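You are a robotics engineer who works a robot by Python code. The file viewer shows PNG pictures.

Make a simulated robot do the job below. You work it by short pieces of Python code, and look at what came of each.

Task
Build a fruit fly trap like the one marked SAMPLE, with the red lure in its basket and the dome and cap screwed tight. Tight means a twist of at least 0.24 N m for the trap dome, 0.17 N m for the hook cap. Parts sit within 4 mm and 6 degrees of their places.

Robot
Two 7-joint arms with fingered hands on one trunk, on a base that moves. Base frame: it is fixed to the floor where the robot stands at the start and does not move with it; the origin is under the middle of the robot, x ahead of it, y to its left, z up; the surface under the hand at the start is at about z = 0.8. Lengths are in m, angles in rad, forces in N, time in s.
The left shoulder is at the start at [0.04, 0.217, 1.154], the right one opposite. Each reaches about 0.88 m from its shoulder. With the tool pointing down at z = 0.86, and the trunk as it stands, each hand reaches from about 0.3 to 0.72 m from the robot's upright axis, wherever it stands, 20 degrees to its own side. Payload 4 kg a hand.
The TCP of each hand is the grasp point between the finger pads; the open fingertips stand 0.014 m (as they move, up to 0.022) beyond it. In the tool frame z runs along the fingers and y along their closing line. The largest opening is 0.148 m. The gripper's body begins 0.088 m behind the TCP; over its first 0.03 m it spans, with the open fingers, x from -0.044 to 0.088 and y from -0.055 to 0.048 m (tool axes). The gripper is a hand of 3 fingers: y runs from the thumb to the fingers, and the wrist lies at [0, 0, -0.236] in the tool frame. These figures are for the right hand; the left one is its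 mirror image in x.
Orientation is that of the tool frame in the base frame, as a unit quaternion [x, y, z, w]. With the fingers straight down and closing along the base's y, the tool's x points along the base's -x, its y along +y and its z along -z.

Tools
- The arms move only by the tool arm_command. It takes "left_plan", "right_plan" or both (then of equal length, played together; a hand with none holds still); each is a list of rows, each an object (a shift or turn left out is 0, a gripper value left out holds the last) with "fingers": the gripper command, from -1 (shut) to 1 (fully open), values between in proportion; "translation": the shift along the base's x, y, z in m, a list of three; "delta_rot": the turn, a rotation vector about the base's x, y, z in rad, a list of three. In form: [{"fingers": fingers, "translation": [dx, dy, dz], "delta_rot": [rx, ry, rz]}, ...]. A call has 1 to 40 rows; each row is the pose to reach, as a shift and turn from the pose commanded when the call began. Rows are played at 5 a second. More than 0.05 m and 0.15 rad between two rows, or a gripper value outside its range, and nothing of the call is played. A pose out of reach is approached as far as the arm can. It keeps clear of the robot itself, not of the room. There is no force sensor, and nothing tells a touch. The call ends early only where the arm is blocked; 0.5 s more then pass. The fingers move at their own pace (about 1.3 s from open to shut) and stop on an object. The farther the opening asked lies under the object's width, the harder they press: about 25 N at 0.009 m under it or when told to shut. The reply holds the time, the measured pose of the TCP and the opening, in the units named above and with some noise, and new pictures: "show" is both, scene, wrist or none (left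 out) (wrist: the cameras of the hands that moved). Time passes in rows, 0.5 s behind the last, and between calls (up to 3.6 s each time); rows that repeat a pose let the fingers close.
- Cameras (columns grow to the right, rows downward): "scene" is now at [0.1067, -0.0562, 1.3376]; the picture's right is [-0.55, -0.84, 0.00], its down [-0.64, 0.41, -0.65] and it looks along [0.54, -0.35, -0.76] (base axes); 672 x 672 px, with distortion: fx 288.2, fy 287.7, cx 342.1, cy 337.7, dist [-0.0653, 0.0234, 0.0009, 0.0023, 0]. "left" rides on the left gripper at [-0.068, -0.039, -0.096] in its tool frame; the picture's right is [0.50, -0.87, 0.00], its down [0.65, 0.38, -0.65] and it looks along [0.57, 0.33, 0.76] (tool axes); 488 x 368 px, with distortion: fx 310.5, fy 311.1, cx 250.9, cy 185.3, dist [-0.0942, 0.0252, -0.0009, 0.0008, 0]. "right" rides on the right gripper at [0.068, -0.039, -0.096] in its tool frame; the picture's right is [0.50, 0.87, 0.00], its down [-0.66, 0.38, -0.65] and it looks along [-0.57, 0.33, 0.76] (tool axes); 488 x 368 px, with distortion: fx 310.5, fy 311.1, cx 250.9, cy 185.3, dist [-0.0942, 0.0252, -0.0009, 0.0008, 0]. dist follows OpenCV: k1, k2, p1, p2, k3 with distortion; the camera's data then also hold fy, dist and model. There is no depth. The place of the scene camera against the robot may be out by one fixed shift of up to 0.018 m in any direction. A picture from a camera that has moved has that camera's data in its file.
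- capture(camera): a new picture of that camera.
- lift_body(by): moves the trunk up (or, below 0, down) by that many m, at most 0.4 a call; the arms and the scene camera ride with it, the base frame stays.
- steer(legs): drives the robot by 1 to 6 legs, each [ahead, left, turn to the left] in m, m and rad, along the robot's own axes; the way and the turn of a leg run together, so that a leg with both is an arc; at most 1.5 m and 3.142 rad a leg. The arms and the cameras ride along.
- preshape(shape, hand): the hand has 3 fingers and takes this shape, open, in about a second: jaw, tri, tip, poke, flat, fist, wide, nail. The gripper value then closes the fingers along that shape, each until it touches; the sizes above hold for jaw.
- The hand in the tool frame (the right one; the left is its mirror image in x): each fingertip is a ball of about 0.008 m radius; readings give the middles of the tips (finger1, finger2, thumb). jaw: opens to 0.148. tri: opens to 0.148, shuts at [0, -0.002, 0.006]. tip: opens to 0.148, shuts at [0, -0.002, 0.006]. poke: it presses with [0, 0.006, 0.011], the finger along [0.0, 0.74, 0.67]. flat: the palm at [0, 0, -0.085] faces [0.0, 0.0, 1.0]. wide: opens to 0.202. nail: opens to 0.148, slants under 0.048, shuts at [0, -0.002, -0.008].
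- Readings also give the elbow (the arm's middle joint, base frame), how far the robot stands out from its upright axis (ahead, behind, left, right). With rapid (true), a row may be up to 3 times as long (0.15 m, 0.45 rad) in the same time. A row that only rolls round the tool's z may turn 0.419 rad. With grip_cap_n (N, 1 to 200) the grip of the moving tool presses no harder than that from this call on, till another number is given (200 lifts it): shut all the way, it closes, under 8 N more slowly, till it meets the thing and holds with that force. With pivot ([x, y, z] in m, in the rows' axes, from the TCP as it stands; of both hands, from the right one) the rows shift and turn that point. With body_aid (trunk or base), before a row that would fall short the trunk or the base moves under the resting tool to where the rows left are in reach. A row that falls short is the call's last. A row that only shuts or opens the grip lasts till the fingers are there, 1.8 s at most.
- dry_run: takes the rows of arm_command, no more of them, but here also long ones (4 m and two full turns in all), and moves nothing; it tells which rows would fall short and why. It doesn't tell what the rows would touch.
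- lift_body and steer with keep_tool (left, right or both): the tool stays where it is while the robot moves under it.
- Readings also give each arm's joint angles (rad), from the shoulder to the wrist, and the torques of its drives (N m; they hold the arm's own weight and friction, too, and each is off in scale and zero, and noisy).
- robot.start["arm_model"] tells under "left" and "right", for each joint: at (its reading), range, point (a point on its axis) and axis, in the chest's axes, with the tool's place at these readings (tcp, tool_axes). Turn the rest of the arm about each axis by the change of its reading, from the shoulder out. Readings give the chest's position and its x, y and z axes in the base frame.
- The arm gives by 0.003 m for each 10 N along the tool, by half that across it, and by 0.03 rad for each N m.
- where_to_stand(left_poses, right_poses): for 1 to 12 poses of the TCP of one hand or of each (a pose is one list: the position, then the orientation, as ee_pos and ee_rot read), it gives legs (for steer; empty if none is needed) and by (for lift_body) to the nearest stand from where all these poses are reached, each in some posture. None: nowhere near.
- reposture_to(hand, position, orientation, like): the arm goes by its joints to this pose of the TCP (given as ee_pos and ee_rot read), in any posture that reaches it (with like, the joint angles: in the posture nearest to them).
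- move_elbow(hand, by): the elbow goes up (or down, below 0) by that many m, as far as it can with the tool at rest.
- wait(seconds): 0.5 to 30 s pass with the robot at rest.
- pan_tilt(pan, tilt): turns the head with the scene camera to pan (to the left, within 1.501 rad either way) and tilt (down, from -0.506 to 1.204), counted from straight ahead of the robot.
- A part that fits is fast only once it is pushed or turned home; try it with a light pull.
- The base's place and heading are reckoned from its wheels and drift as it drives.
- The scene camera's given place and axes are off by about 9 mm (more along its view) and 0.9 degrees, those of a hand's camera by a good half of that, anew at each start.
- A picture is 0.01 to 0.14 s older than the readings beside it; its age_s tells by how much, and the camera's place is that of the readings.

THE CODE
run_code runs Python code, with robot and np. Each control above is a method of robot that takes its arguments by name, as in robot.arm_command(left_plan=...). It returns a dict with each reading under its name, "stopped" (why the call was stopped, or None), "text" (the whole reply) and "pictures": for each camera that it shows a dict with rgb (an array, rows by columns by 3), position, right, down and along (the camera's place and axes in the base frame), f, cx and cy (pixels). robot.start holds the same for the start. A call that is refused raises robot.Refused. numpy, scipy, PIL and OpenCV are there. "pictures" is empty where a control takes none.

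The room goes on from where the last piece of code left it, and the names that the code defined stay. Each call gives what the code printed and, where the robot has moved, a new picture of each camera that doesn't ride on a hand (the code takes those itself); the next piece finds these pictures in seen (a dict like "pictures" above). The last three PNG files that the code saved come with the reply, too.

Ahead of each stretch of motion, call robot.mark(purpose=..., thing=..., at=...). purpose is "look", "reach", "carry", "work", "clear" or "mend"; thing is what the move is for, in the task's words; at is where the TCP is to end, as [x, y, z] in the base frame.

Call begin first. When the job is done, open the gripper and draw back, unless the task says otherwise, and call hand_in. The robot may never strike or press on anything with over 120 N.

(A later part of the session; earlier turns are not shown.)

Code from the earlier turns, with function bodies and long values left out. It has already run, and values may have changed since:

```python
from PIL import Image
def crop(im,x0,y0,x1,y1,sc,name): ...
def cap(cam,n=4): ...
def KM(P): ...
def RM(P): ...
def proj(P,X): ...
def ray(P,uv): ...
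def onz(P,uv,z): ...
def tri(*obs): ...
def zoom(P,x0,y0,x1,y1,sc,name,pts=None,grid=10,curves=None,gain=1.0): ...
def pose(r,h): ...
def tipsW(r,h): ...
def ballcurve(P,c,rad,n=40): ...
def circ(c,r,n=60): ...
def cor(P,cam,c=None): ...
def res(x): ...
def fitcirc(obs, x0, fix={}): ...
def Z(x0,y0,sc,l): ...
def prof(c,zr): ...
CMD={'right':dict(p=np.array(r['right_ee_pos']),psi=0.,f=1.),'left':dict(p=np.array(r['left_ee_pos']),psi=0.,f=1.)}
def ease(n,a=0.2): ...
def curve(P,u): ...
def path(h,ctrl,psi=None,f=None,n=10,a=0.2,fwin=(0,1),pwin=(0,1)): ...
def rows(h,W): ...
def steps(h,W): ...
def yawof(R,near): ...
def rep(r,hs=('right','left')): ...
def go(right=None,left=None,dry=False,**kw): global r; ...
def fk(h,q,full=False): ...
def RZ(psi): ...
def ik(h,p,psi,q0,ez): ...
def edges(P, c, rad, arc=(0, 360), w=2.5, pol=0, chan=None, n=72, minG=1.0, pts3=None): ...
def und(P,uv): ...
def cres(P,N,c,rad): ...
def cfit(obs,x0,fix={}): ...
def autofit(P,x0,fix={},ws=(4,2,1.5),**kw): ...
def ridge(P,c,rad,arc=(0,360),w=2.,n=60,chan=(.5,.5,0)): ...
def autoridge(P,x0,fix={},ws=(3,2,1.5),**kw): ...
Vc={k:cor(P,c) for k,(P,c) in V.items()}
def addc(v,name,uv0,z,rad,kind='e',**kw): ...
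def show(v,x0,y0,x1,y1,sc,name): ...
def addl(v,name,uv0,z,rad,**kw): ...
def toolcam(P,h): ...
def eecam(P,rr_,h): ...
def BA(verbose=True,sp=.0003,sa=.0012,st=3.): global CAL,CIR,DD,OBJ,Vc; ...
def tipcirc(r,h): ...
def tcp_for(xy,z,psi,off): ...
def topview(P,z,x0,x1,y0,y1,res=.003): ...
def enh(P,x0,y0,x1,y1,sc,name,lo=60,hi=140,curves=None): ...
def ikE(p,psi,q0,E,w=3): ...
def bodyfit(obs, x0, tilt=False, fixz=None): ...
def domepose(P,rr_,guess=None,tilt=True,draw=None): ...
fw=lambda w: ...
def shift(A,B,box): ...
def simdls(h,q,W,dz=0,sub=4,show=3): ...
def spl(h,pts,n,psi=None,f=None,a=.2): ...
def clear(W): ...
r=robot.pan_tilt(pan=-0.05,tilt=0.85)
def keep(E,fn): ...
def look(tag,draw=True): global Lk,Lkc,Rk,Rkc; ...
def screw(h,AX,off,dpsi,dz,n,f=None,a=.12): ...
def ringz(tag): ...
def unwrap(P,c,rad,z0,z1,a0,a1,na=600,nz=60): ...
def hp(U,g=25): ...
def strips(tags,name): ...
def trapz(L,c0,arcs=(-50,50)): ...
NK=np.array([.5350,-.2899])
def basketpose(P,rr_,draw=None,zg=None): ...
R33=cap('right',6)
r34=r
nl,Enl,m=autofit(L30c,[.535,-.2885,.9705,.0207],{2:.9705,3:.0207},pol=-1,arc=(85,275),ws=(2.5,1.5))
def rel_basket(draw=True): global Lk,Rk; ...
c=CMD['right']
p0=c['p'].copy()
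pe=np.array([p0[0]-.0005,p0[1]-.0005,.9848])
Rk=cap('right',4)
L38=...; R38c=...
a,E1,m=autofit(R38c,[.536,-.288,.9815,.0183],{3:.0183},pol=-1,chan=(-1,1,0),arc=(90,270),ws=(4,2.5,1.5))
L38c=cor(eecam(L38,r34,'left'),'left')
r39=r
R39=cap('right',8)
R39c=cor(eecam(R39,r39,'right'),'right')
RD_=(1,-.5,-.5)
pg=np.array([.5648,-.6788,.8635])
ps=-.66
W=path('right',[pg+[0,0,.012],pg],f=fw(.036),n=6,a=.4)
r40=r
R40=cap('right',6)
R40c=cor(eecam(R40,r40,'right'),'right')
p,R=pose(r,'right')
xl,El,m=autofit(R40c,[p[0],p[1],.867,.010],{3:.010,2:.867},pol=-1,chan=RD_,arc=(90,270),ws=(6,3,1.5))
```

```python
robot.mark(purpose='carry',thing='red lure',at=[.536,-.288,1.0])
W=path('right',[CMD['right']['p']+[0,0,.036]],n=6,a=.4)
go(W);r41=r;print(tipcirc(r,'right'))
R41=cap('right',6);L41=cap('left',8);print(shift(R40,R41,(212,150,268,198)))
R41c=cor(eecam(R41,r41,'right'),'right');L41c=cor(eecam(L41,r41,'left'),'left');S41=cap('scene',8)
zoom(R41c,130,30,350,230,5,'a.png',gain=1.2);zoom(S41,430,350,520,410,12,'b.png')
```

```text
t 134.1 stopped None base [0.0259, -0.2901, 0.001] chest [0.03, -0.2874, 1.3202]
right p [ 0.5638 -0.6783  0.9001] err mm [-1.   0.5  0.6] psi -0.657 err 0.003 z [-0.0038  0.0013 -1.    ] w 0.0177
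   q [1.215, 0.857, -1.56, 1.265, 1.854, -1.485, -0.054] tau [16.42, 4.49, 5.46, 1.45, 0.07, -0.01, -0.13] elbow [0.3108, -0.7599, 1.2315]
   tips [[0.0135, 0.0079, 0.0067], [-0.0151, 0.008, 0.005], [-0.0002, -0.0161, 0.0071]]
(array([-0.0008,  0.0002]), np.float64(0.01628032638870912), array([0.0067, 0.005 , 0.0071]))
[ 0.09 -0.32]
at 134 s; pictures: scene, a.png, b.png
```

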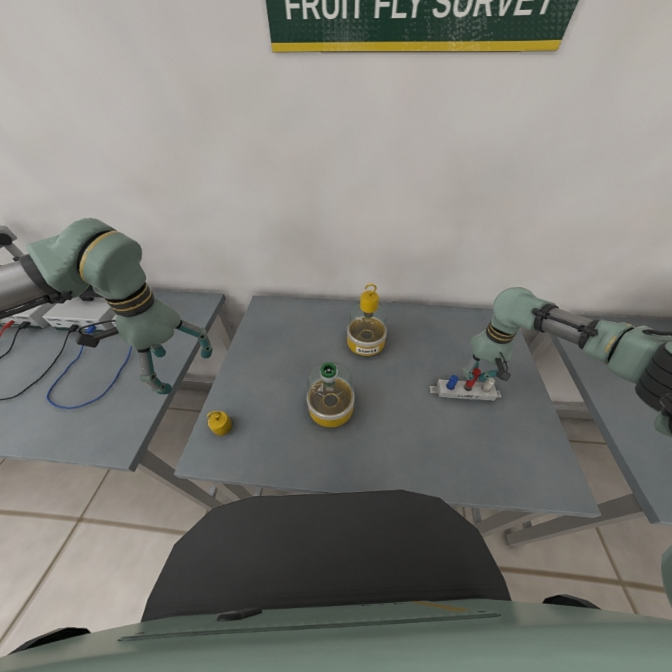

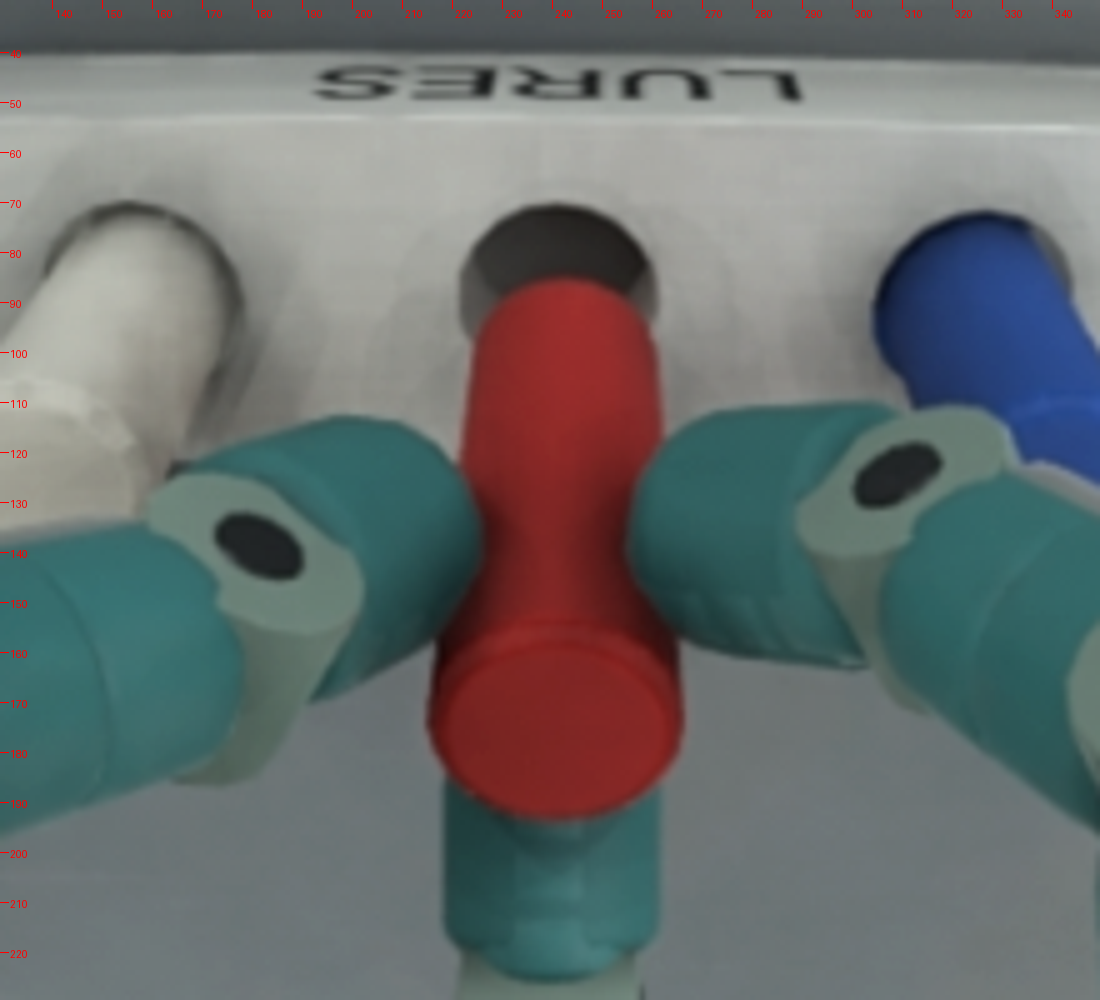

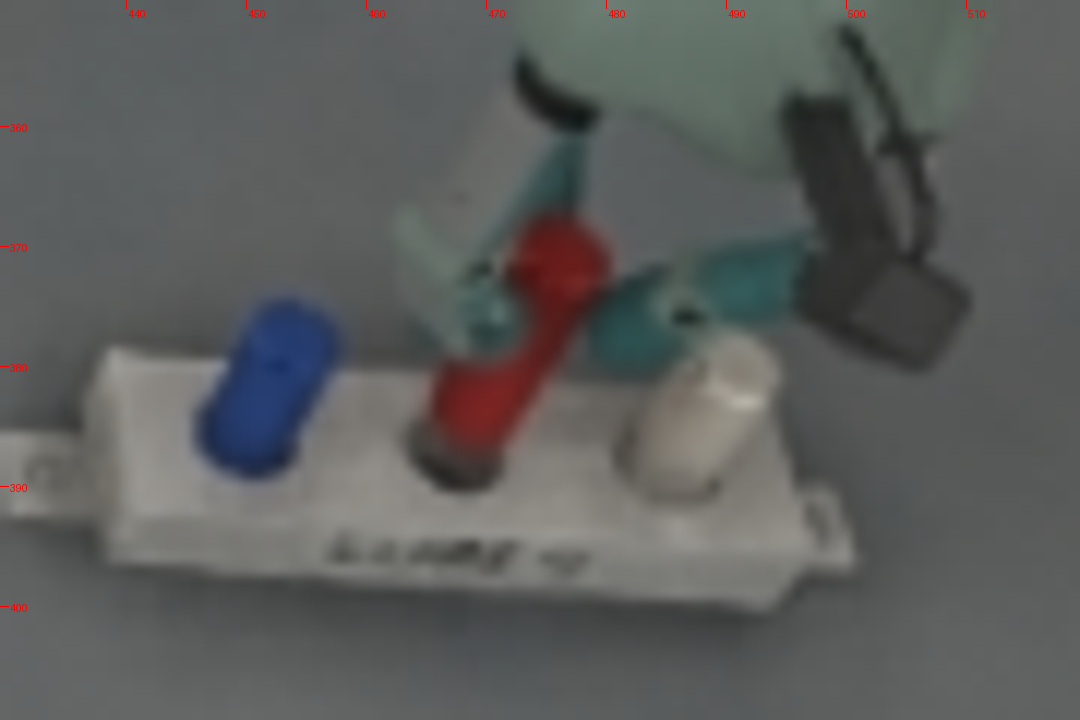

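```python
p,R=pose(r41,'right')
for dz_ in(.055,.058,.061):
    b,E,m=autofit(R41c,[p[0]+.002,p[1],p[2]-dz_,.010],{2:p[2]-dz_,3:.010},pol=-1,chan=RD_,arc=(-85,85),ws=(5,3,1.5));print(dz_,R.T@(b[:3]-p),m)
print(tri((R41c,(242.5,100.5)),(cor(S41,'scene'),(469,384)))[0]-p)
NB=np.array([.5362,-.2880]);offL=np.array([-.0012,.0014]);pe=tcp_for(NB,1.049,-.66,offL)
W=path('right',[[.564,-.679,1.04],[.56,-.60,1.09],[pe[0],pe[1]-.02,1.10],pe],n=20,a=.25)
for w in W[::2]:print(w[0],np.linalg.norm(w[0][:2]-NK).round(3))
print(steps('right',W))
go(W+[W[-1]]);r42=r
R42=cap('right',8);L42=cap('left',8);print(shift(R41,R42,(222,150,258,190)))
R42c=cor(eecam(R42,r42,'right'),'right');L42c=cor(eecam(L42,r34,'left'),'left')
zoom(R42c,190,45,295,150,10,'a.png',gain=1.3);zoom(L42c,140,265,220,368,11,'b.png')
```

```text
0.055 [ 0.0014 -0.0002  0.055 ] 0.09
0.058 [0.0003 0.0004 0.058 ] 0.0
0.061 [-0.0008  0.0009  0.061 ] 0.1
[-0.002   0.0007 -0.0574]
[ 0.5648 -0.6788  0.9032] 0.39
[ 0.5645 -0.677   0.9313] 0.388
[ 0.5634 -0.6637  0.979 ] 0.375
[ 0.5607 -0.6269  1.0241] 0.338
[ 0.5561 -0.5683  1.055 ] 0.279
[ 0.5502 -0.4932  1.073 ] 0.204
[ 0.5437 -0.4118  1.0789] 0.122
[ 0.5378 -0.3385  1.0732] 0.049
[ 0.5349 -0.2986  1.0599] 0.009
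[ 0.5344 -0.289   1.0503] 0.001
(np.float64(0.041113862627545274), np.float64(0.0))
t 139.1 stopped None base [0.0259, -0.2901, 0.001] chest [0.0314, -0.2858, 1.3194]
right p [ 0.5338 -0.2875  1.0488] err mm [-0.6  0.9 -0.2] psi -0.657 err 0.003 z [-0.0031  0.0032 -1.    ] w 0.018
   q [1.604, 0.195, -1.731, 1.511, 2.129, -1.698, 0.909] tau [18.35, 1.69, 6.35, 0.52, -0.12, 0.18, -0.18] elbow [0.4252, -0.5481, 1.3247]
   tips [[0.0135, 0.0079, 0.0067], [-0.0155, 0.0078, 0.0055], [-0.0007, -0.0154, 0.0052]]
[1.81 1.29]
at 139 s; pictures: scene, a.png, b.png
```

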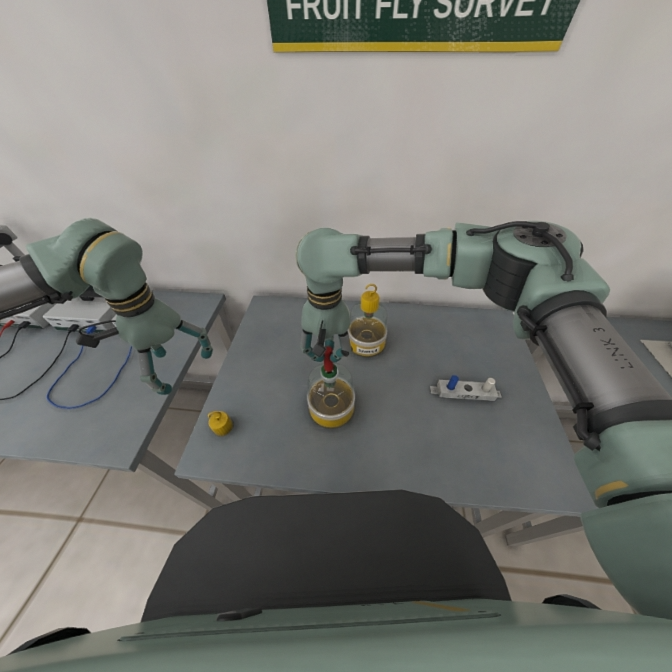

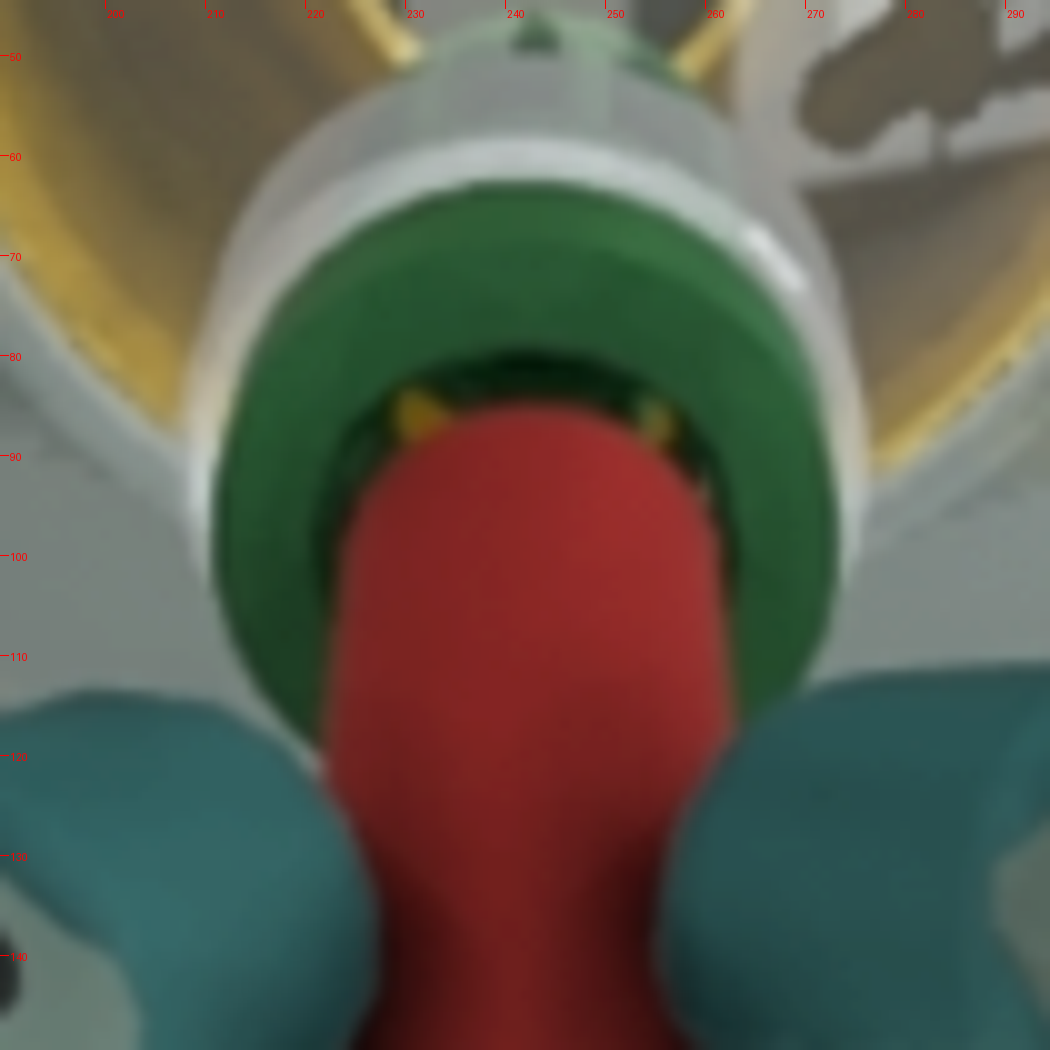

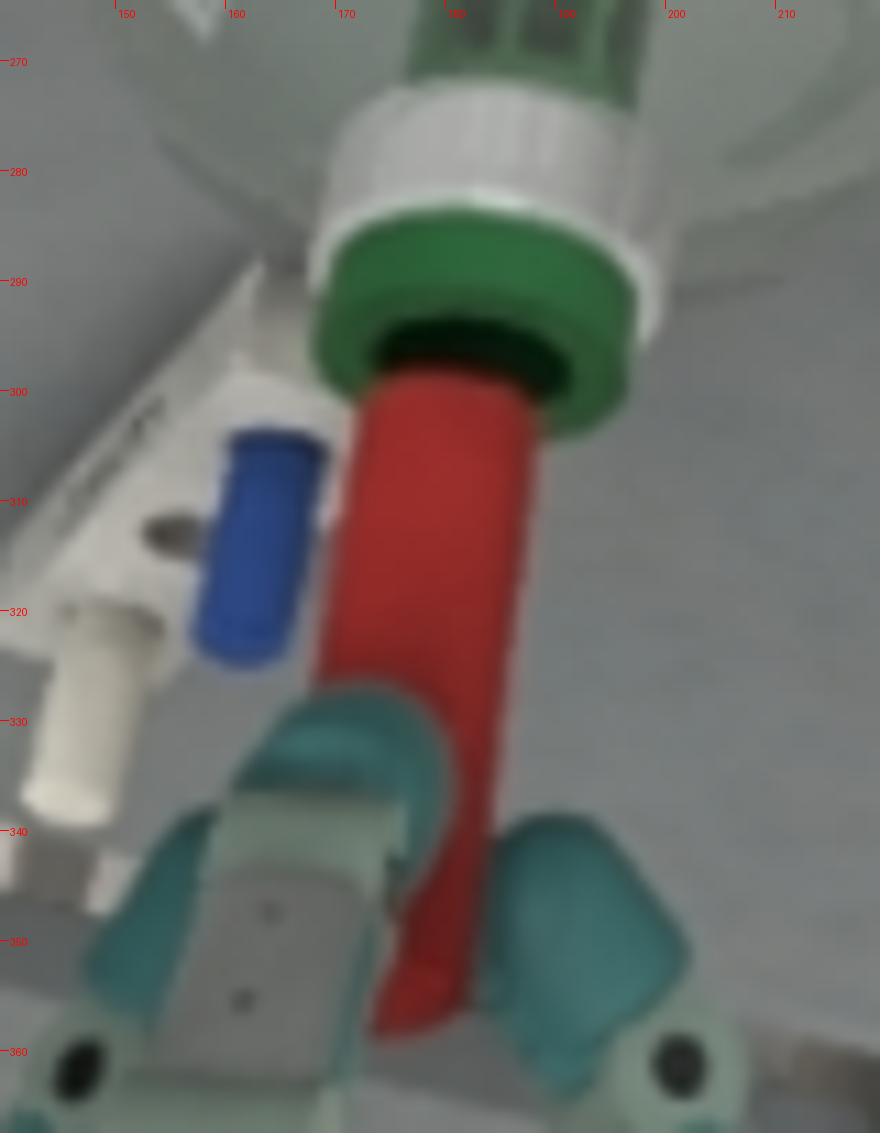

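```python
p,R=pose(r42,'right')
Ef=edges(R42c,[.536,-.288,.9817],.0183,arc=(75,125),w=3,pol=-1,chan=(-1,1,0));Ef2=edges(R42c,[.536,-.288,.9817],.0183,arc=(-125,-75),w=3,pol=-1,chan=(-1,1,0))
Eb=edges(R42c,[.536,-.288,.9724],.0183,arc=(-60,60),w=3,pol=-1,chan=(-1,1,0))
bR,m=bodyfit([(R42c,np.vstack([Ef,Ef2]),0,.0183),(R42c,Eb,-.0093,.0183)],[.536,-.288,.9817],fixz=.9817);print('basket R',bR,m)
fl,E,m=autofit(L38c,[.535,-.289,.9817,.0183],{2:.9817,3:.0183},pol=-1,chan=(-1,1,0),arc=(80,200),ws=(3,1.5));print('basket L top',fl,m)
fl2,E,m=autofit(L42c,[.535,-.289,.9722,.0183],{2:.9722,3:.0183},pol=-1,chan=(-1,1,0),arc=(-85,85),ws=(3,1.5));print('basket L bottom',fl2,m)
for z in(.988,.990,.992):
    b,E,m=autofit(R42c,[.535,-.288,z,.010],{2:z,3:.010},pol=-1,chan=RD_,arc=(-85,85),ws=(4,3,1.5))
    b2,E2,m2=autofit(L42c,[.534,-.289,z,.010],{2:z,3:.010},pol=-1,chan=RD_,arc=(-85,85),ws=(3,1.5))
    print(z,'R',np.round((bR[:2]-b[:2])*1e3,2),m,'L',np.round((fl2[:2]-b2[:2])*1e3,2),m2)
t,E,m=autofit(R42c,[p[0]+.002,p[1],p[2]+.003,.010],{2:p[2]+.003,3:.010},pol=-1,chan=RD_,arc=(90,270),ws=(6,3,1.5));print('top',t)
```

```text
basket R [ 0.536  -0.2876  0.9817] 0.12
basket L top [ 0.5351 -0.2879  0.9817  0.0183] 0.09
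basket L bottom [ 0.5348 -0.2887  0.9722  0.0183] 0.19
0.988 R [ 1.59 -0.63] 0.31 L [ 1.25 -0.75] 0.11
0.99 R [ 2.38 -0.77] 0.31 L [ 2.   -4.36] 0.13
0.992 R [ 3.16 -0.91] 0.22 L [ 2.75 -7.94] 0.19
top [ 0.5371 -0.2866  1.0518  0.01  ]
at 139 s; pictures: none, as the robot has not moved
```

```python
c=CMD['right'];p0=c['p'].copy();d=np.array([.0013,-.0006,0]);f0=c['f']
go([(p0+d*.9+[0,0,-.001],-.66,f0),(p0+d+[0,0,-.003],-.66,f0),(p0+d+[0,0,-.0055],-.66,f0),(p0+d+[0,0,-.008],-.66,f0),(p0+d+[0,0,-.011],-.66,f0)]);r43=r
Rk=cap('right',4);Lk=cap('left',4);print(shift(R42,Rk,(205,140,275,205)))
zoom(Rk,180,55,300,205,7,'a.png',gain=1.3);zoom(Lk,140,265,220,368,10,'b.png')
```

```text
t 140.5 stopped None base [0.0259, -0.2901, 0.001] chest [0.0314, -0.2858, 1.3194]
right p [ 0.5363 -0.2889  1.0382] err mm [0.6 0.1 0.2] psi -0.657 err 0.003 z [-0.0031  0.0032 -1.    ] w 0.0169
   q [1.583, 0.197, -1.735, 1.503, 2.105, -1.688, 0.899] tau [18.38, 0.56, 5.83, 0.48, -0.08, 0.2, -0.11] elbow [0.4306, -0.5494, 1.3209]
   tips [[0.0148, 0.01, 0.0058], [-0.0146, 0.0087, 0.0056], [-0.0007, -0.0154, 0.0052]]
[ 0.93 -0.01]
at 140 s; pictures: scene, a.png, b.png
```

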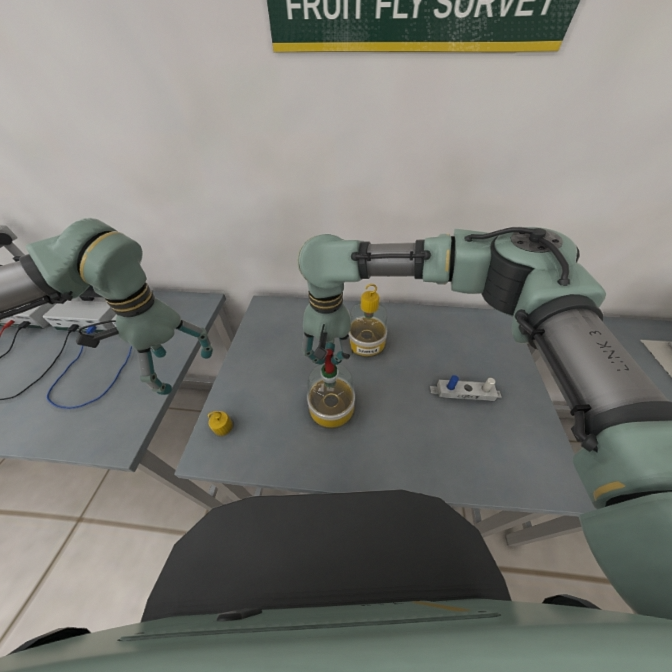

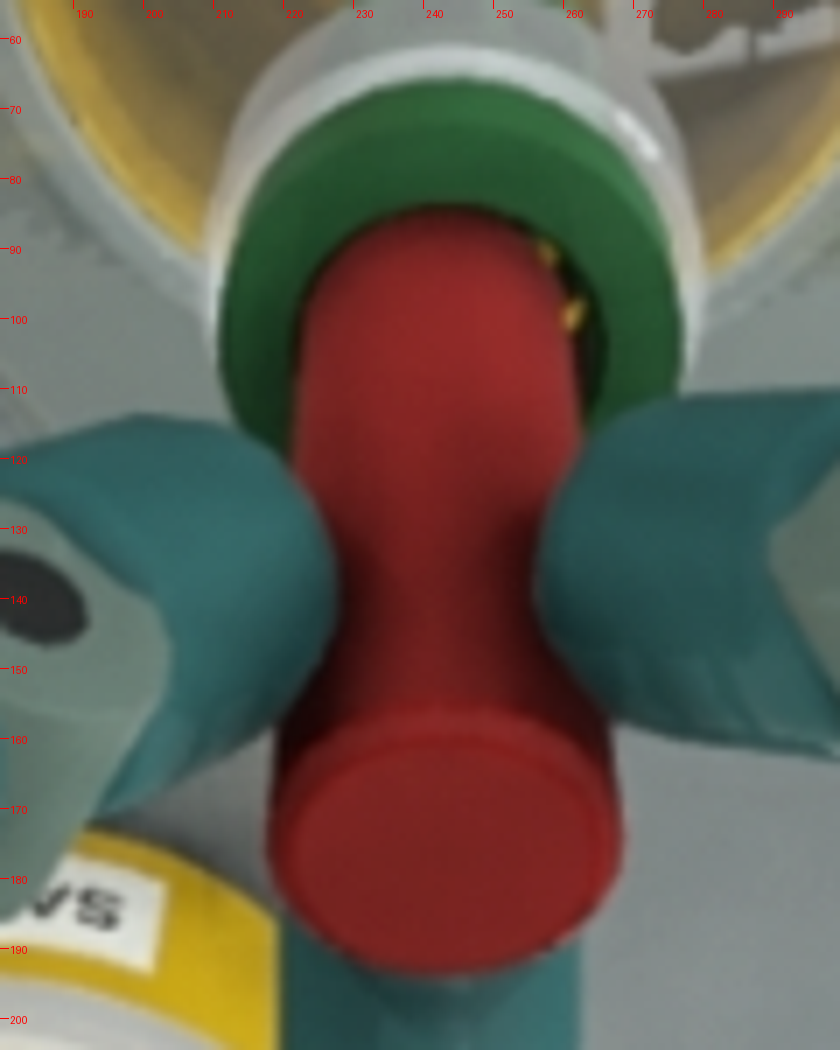

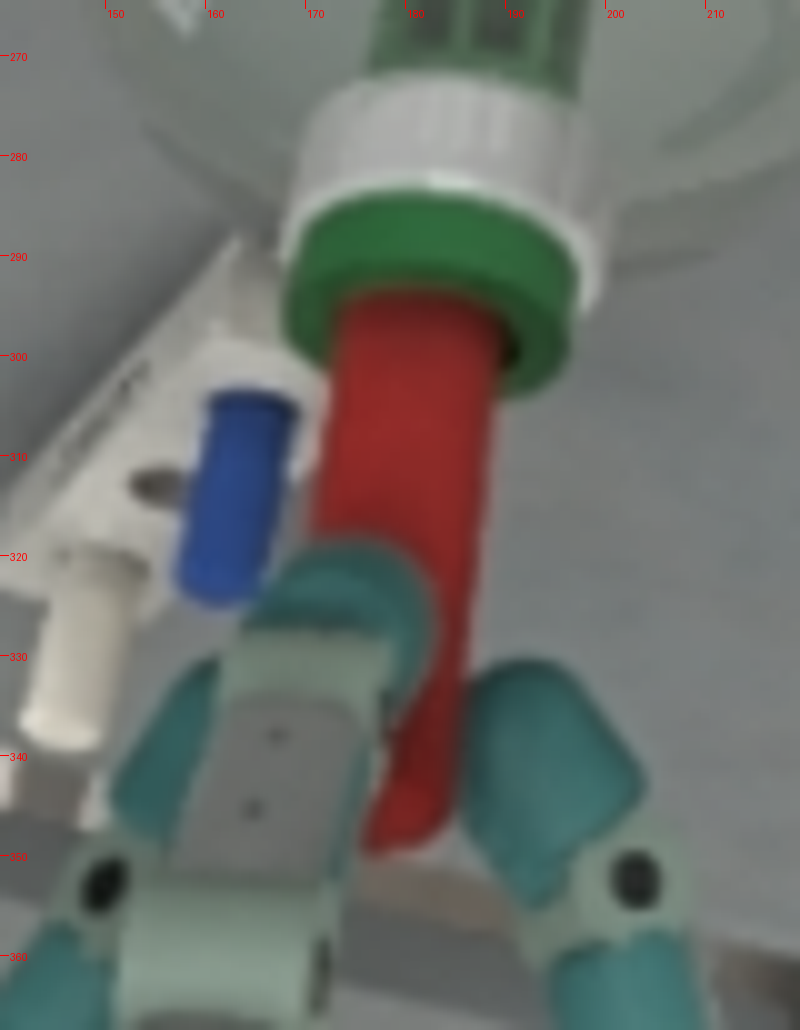

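```python
PL=cap('left',4);PR=cap('right',4);PS=cap('scene',3)
Image.fromarray(PS['rgb']).save('s.png')
Image.fromarray(PL['rgb']).resize((976,736),Image.BICUBIC).save('l.png')
Image.fromarray(PR['rgb']).resize((976,736),Image.BICUBIC).save('r.png')
```

```text
at 140 s; pictures: s.png, l.png, r.png
```

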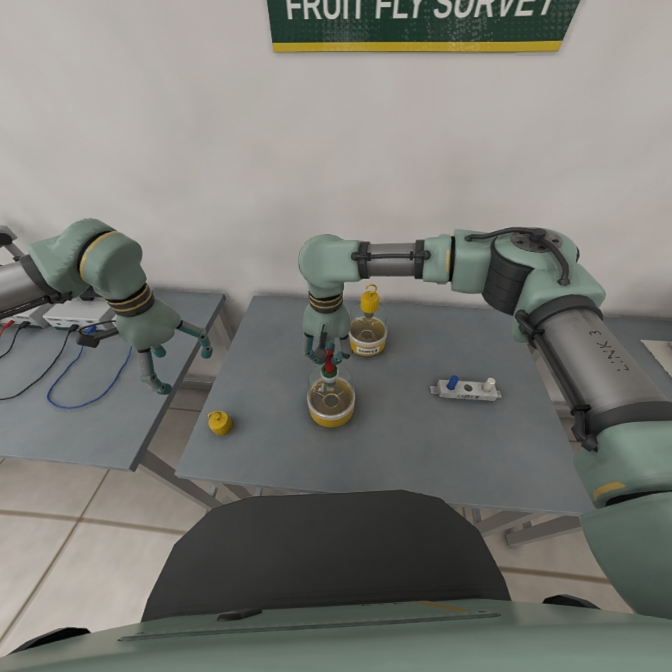

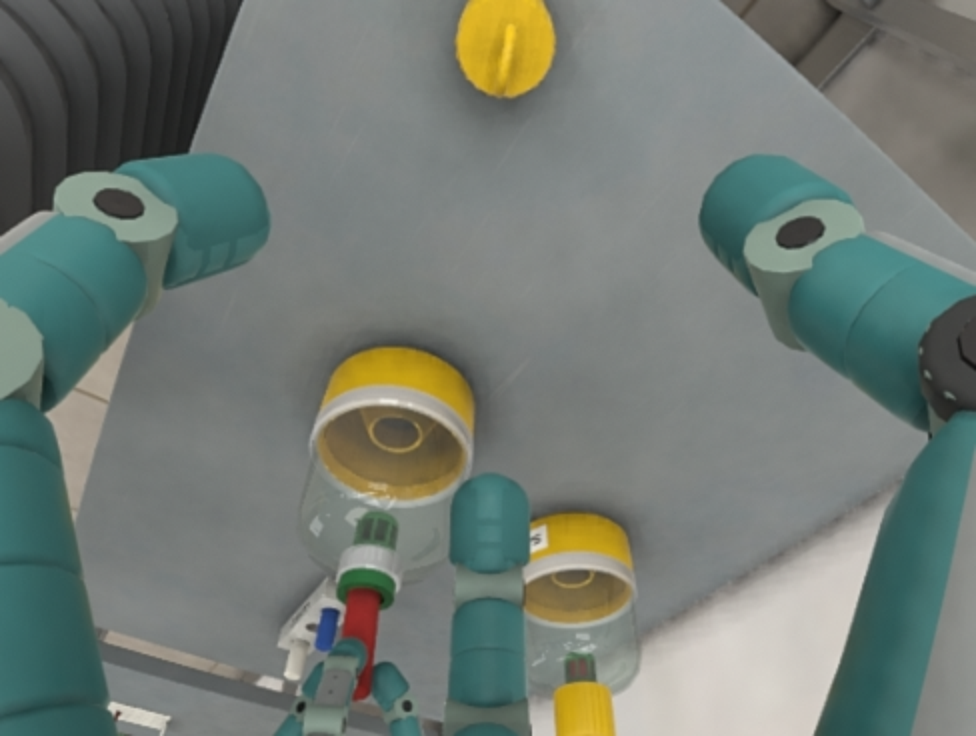

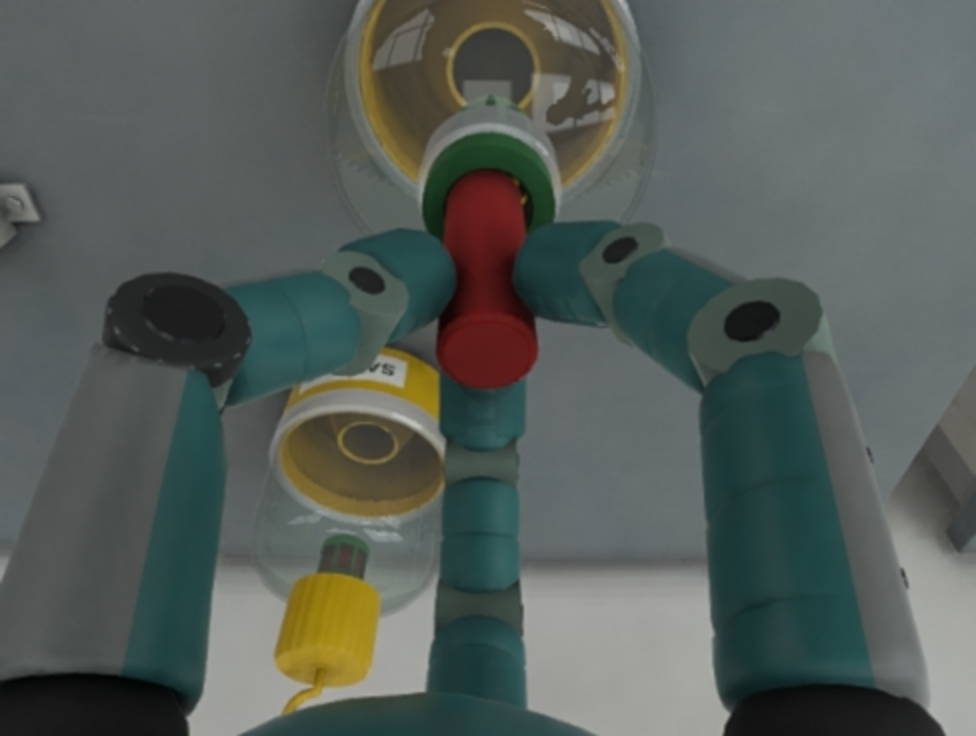

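```python
robot.mark(purpose='carry',thing='red lure',at=[0.5353,-0.2886,0.999])
W=path('right',[np.array([0.5353,-0.2886,1.02]),np.array([0.5353,-0.2886,0.999])],n=8)
go(right=W)
PL=cap('left',4);PR=cap('right',4)
zoom(PL,130,230,250,368,6,'l.png')
Image.fromarray(PR['rgb']).resize((976,736),Image.BICUBIC).save('r.png')
```

```text
t 142.3 stopped None base [0.0259, -0.2901, 0.001] chest [0.0314, -0.2858, 1.3194]
right p [ 0.5351 -0.2892  1.0002] err mm [-0.2 -0.6  1.2] psi -0.657 err 0.003 z [-0.0031  0.0032 -1.    ] w 0.0169
   q [1.51, 0.192, -1.749, 1.484, 2.019, -1.642, 0.878] tau [17.6, 0.05, 5.74, 0.7, -0.05, 0.22, -0.2] elbow [0.4279, -0.5458, 1.2948]
   tips [[0.0148, 0.01, 0.0058], [-0.0141, 0.0093, 0.0065], [-0.0007, -0.0154, 0.0052]]
at 142 s; pictures: scene, l.png, r.png
```

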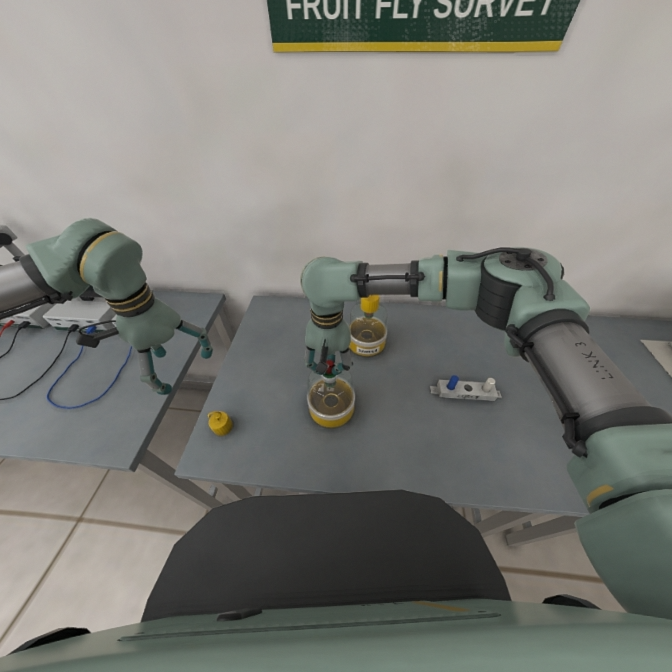

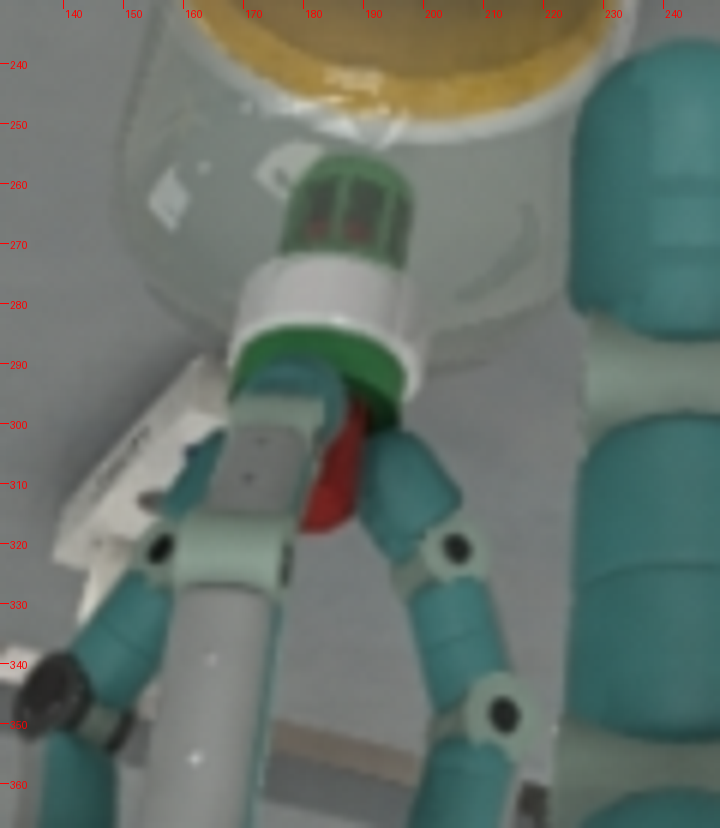

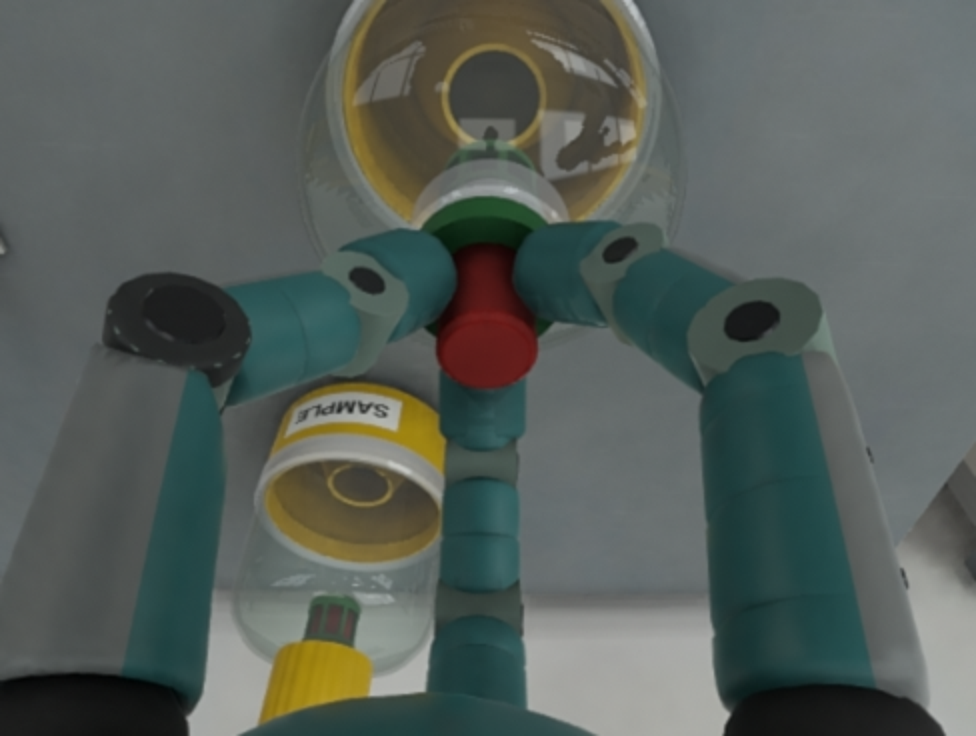

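```python
robot.mark(purpose='clear',thing='red lure',at=[0.5353,-0.2886,1.04])
c=CMD['right']
W=[(c['p'],c['psi'],fw(.04))]
go(right=W)
print(r['right_gripper_width'])
W=path('right',[np.array([0.5353,-0.2886,1.02]),np.array([0.5353,-0.2886,1.04])],f=fw(.06),n=5)
go(right=W)
PL=cap('left',4);PR=cap('right',4)
zoom(PL,130,230,330,368,5,'l.png')
Image.fromarray(PR['rgb']).resize((976,736),Image.BICUBIC).save('r.png')
```

```text
t 143.6 stopped None base [0.0259, -0.2901, 0.001] chest [0.0313, -0.2858, 1.3194]
right p [ 0.5346 -0.289   0.9984] err mm [-0.7 -0.4 -0.6] psi -0.657 err 0.003 z [-0.0057  0.0019 -1.    ] w 0.0411
   q [1.508, 0.192, -1.749, 1.484, 2.018, -1.642, 0.878] tau [19.2, 0.58, 6.08, 1.17, 0.03, 0.11, -0.15] elbow [0.4249, -0.5448, 1.2939]
   tips [[0.0253, 0.0158, 0.0064], [-0.0251, 0.0141, 0.006], [-0.0004, -0.0282, 0.0059]]
0.0411
t 145.1 stopped None base [0.0259, -0.2901, 0.001] chest [0.0313, -0.2858, 1.3194]
right p [ 0.536  -0.2881  1.0396] err mm [ 0.7  0.5 -0.4] psi -0.657 err 0.003 z [-0.0031  0.0032 -1.    ] w 0.0598
   q [1.588, 0.194, -1.737, 1.503, 2.11, -1.686, 0.899] tau [19.47, 0.45, 6.12, 0.42, 0.07, 0.0, -0.25] elbow [0.4291, -0.5467, 1.3218]
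   tips [[0.0325, 0.0184, 0.006], [-0.032, 0.0199, 0.0058], [-0.0001, -0.0378, 0.0064]]
at 145 s; pictures: scene, l.png, r.png
```

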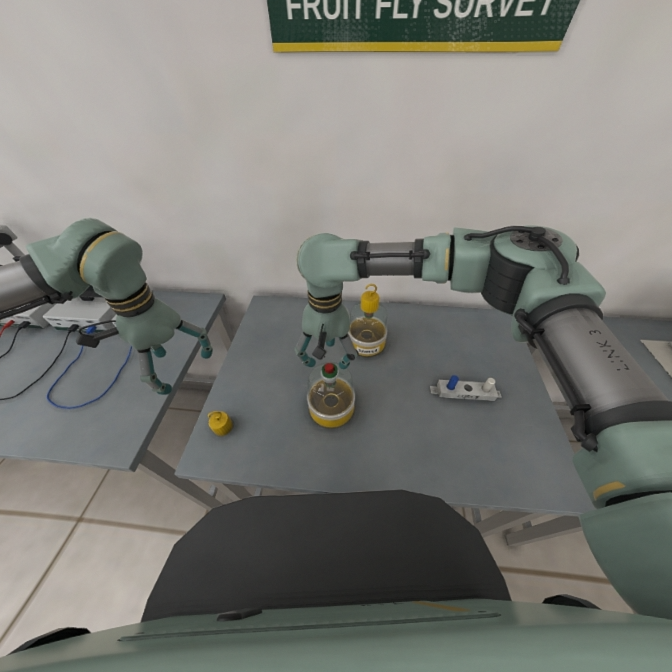

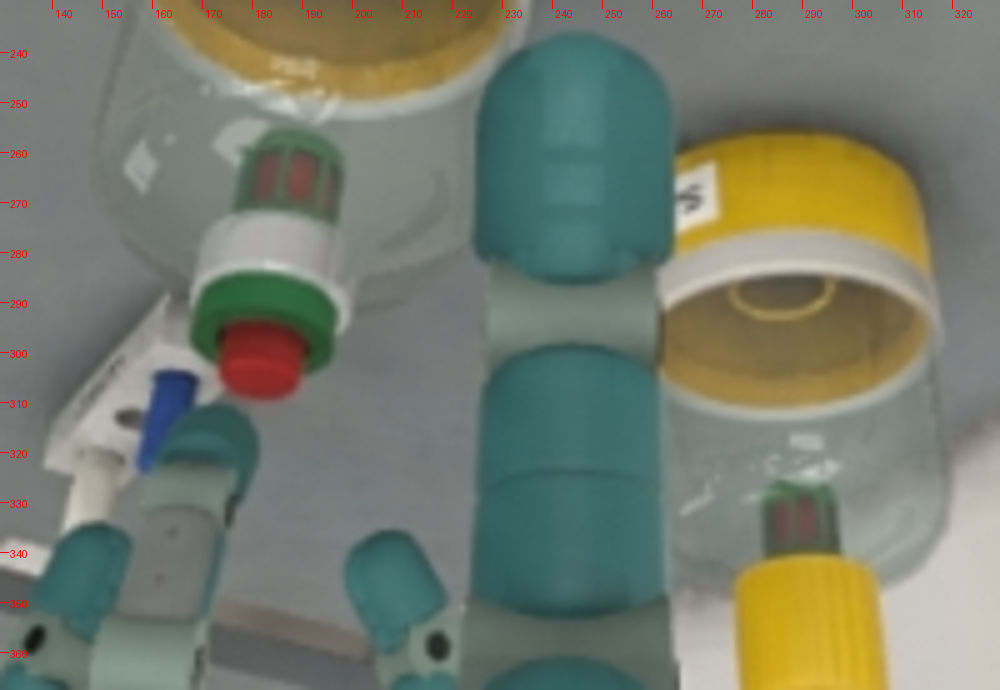

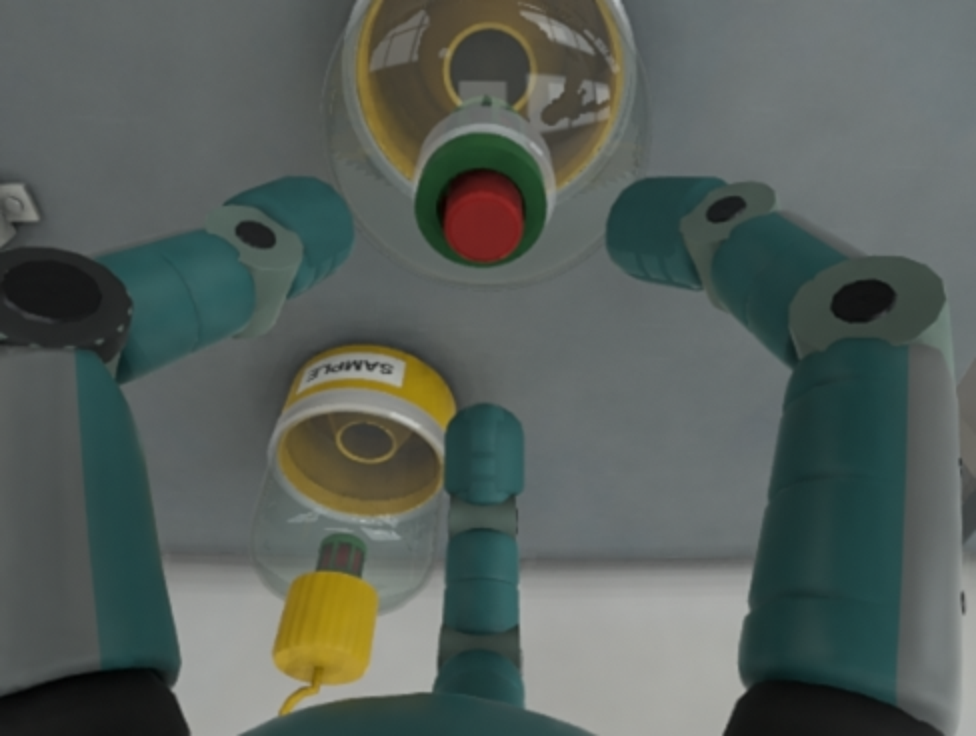

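```python
WR=path('right',[np.array([0.535,-0.30,1.075]),np.array([0.51,-0.45,1.065]),np.array([0.50,-0.53,1.06])],psi=1.13,f=fw(.11),n=15,a=.15)
WL=path('left',[np.array([0.4895,0.0065,1.0]),np.array([0.4895,0.0065,0.885])],f=fw(.08),n=15)
go(right=WR,left=WL,dry=True)
# later poses of the left
for p,ps in (((0.4895,0.0065,0.835),2.55),):
    W=[(np.array(p),ps,fw(.08))]
    print(robot.dry_run(left_plan=rows('left',W))['text'])
```

```text
right (np.float64(0.02455147882946362), np.float64(0.1400869565217392))
left (np.float64(0.01847223266499287), np.float64(0.0))
every row is in reach
left fingertips at the last pose, as now bent (base frame): [[0.435, 0.01, 0.881], [0.511, -0.041, 0.881], [0.517, 0.05, 0.881]]
right fingertips at the last pose, as now bent (base frame): [[0.469, -0.551, 1.054], [0.497, -0.493, 1.054], [0.534, -0.546, 1.054]]
every row is in reach
left fingertips at the last pose, as now bent (base frame): [[0.435, 0.01, 0.831], [0.511, -0.041, 0.831], [0.517, 0.05, 0.831]]
at 145 s; pictures: scene
```

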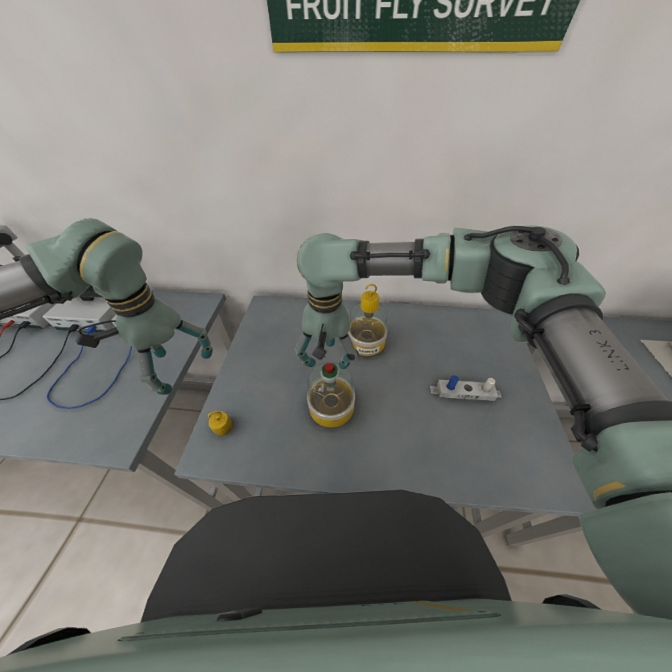

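```python
LU_R=cor(eecam(PR,r,'right'),'right'); LU_L=cor(eecam(PL,r,'left'),'left')
robot.mark(purpose='reach',thing='hook cap',at=[0.4895,0.0065,0.885])
go(right=WR,left=WL)
PL=cap('left',4);PR=cap('right',4)
CL1=cor(eecam(PL,r,'left'),'left');CR1=cor(eecam(PR,r,'right'),'right');r_c1=r
Image.fromarray(PL['rgb']).resize((976,736),Image.BICUBIC).save('l.png')
Image.fromarray(PR['rgb']).resize((976,736),Image.BICUBIC).save('r.png')
```

```text
t 149.3 stopped None base [0.0259, -0.2901, 0.001] chest [0.0306, -0.2877, 1.3193]
right p [ 0.4996 -0.5296  1.0596] err mm [-0.4  0.4 -0.4] psi 1.124 err -0.006 z [-0.0006 -0.0028 -1.    ] w 0.1076
   q [1.37, 0.826, -1.36, 1.89, 2.152, -2.059, -0.96] tau [15.37, 2.04, 5.85, 1.83, -0.11, 0.16, -0.1] elbow [0.3293, -0.7507, 1.2747]
   tips [[0.053, 0.0314, 0.0061], [-0.0535, 0.0309, 0.0061], [-0.0011, -0.0616, 0.0052]]
left p [0.4871 0.0047 0.8875] err mm [-2.4 -1.8  2.5] psi 2.545 err -0.005 z [-0.005  -0.0026 -1.    ] w 0.0808
   q [1.159, 0.888, -1.607, 1.73, -2.33, 1.501, 1.436] tau [13.99, 4.19, 5.45, 1.44, 0.05, 0.09, 0.01] elbow [0.2956, 0.1922, 1.2171]
   tips [[-0.0418, 0.0246, 0.0066], [0.0423, 0.0237, 0.0065], [0.0005, -0.0485, 0.0066]]
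at 149 s; pictures: scene, l.png, r.png
```

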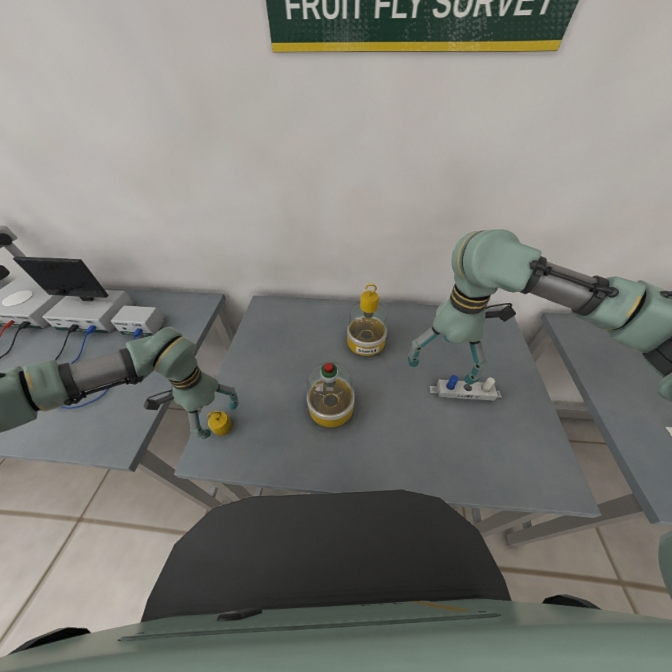

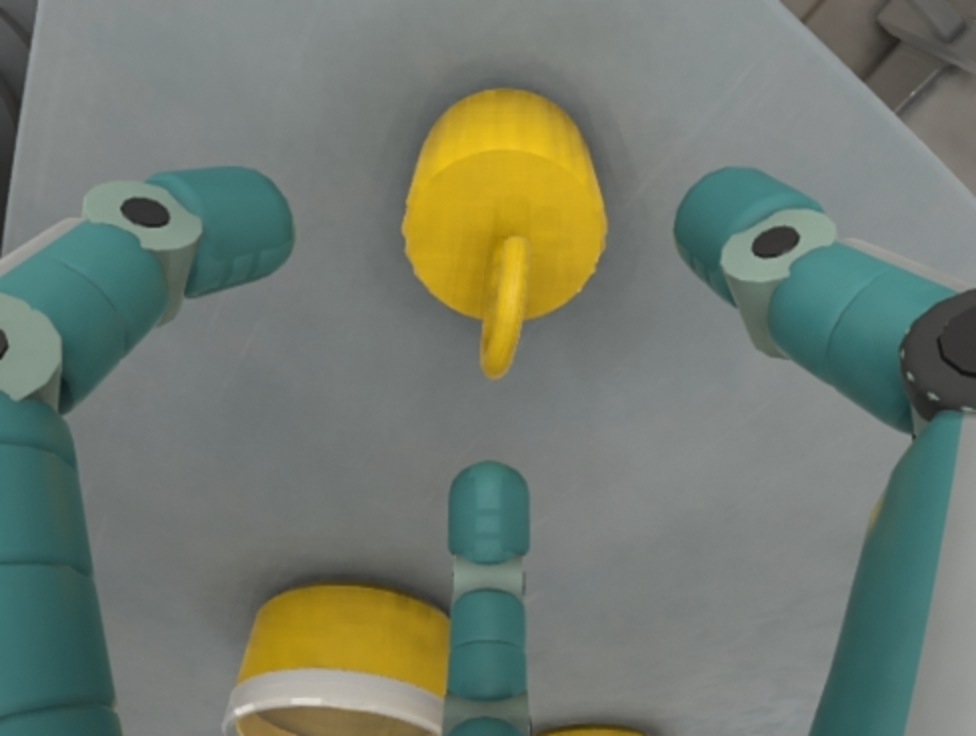

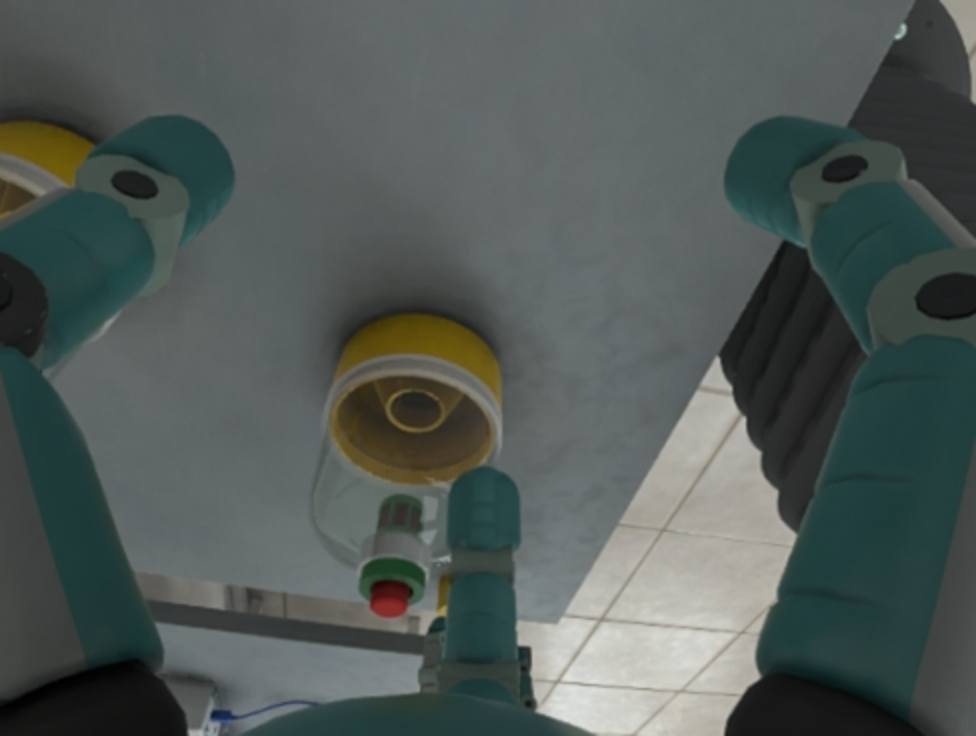

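```python
zoom(CL1,190,35,315,200,6,'l.png',curves=[proj(CL1,circ((0.4895,0.0065,0.845),.0246)),proj(CL1,circ((0.4895,0.0065,0.798),.0246))])
p,R=pose(r,'left');T=p+np.array(r['left_fingertips'])@R.T
print(T,proj(CL1,T)); print(tipcirc(r,'left'))
```

```text
[[ 0.4387  0.0078  0.8811]
 [ 0.5087 -0.0387  0.881 ]
 [ 0.5147  0.0445  0.8807]] [[121.3593 114.3476]
 [246.1654 247.0081]
 [363.7599 113.9703]]
(array([-0., -0.]), np.float64(0.048497062021355924), array([0.0066, 0.0065, 0.0066]))
at 149 s; pictures: l.png
```

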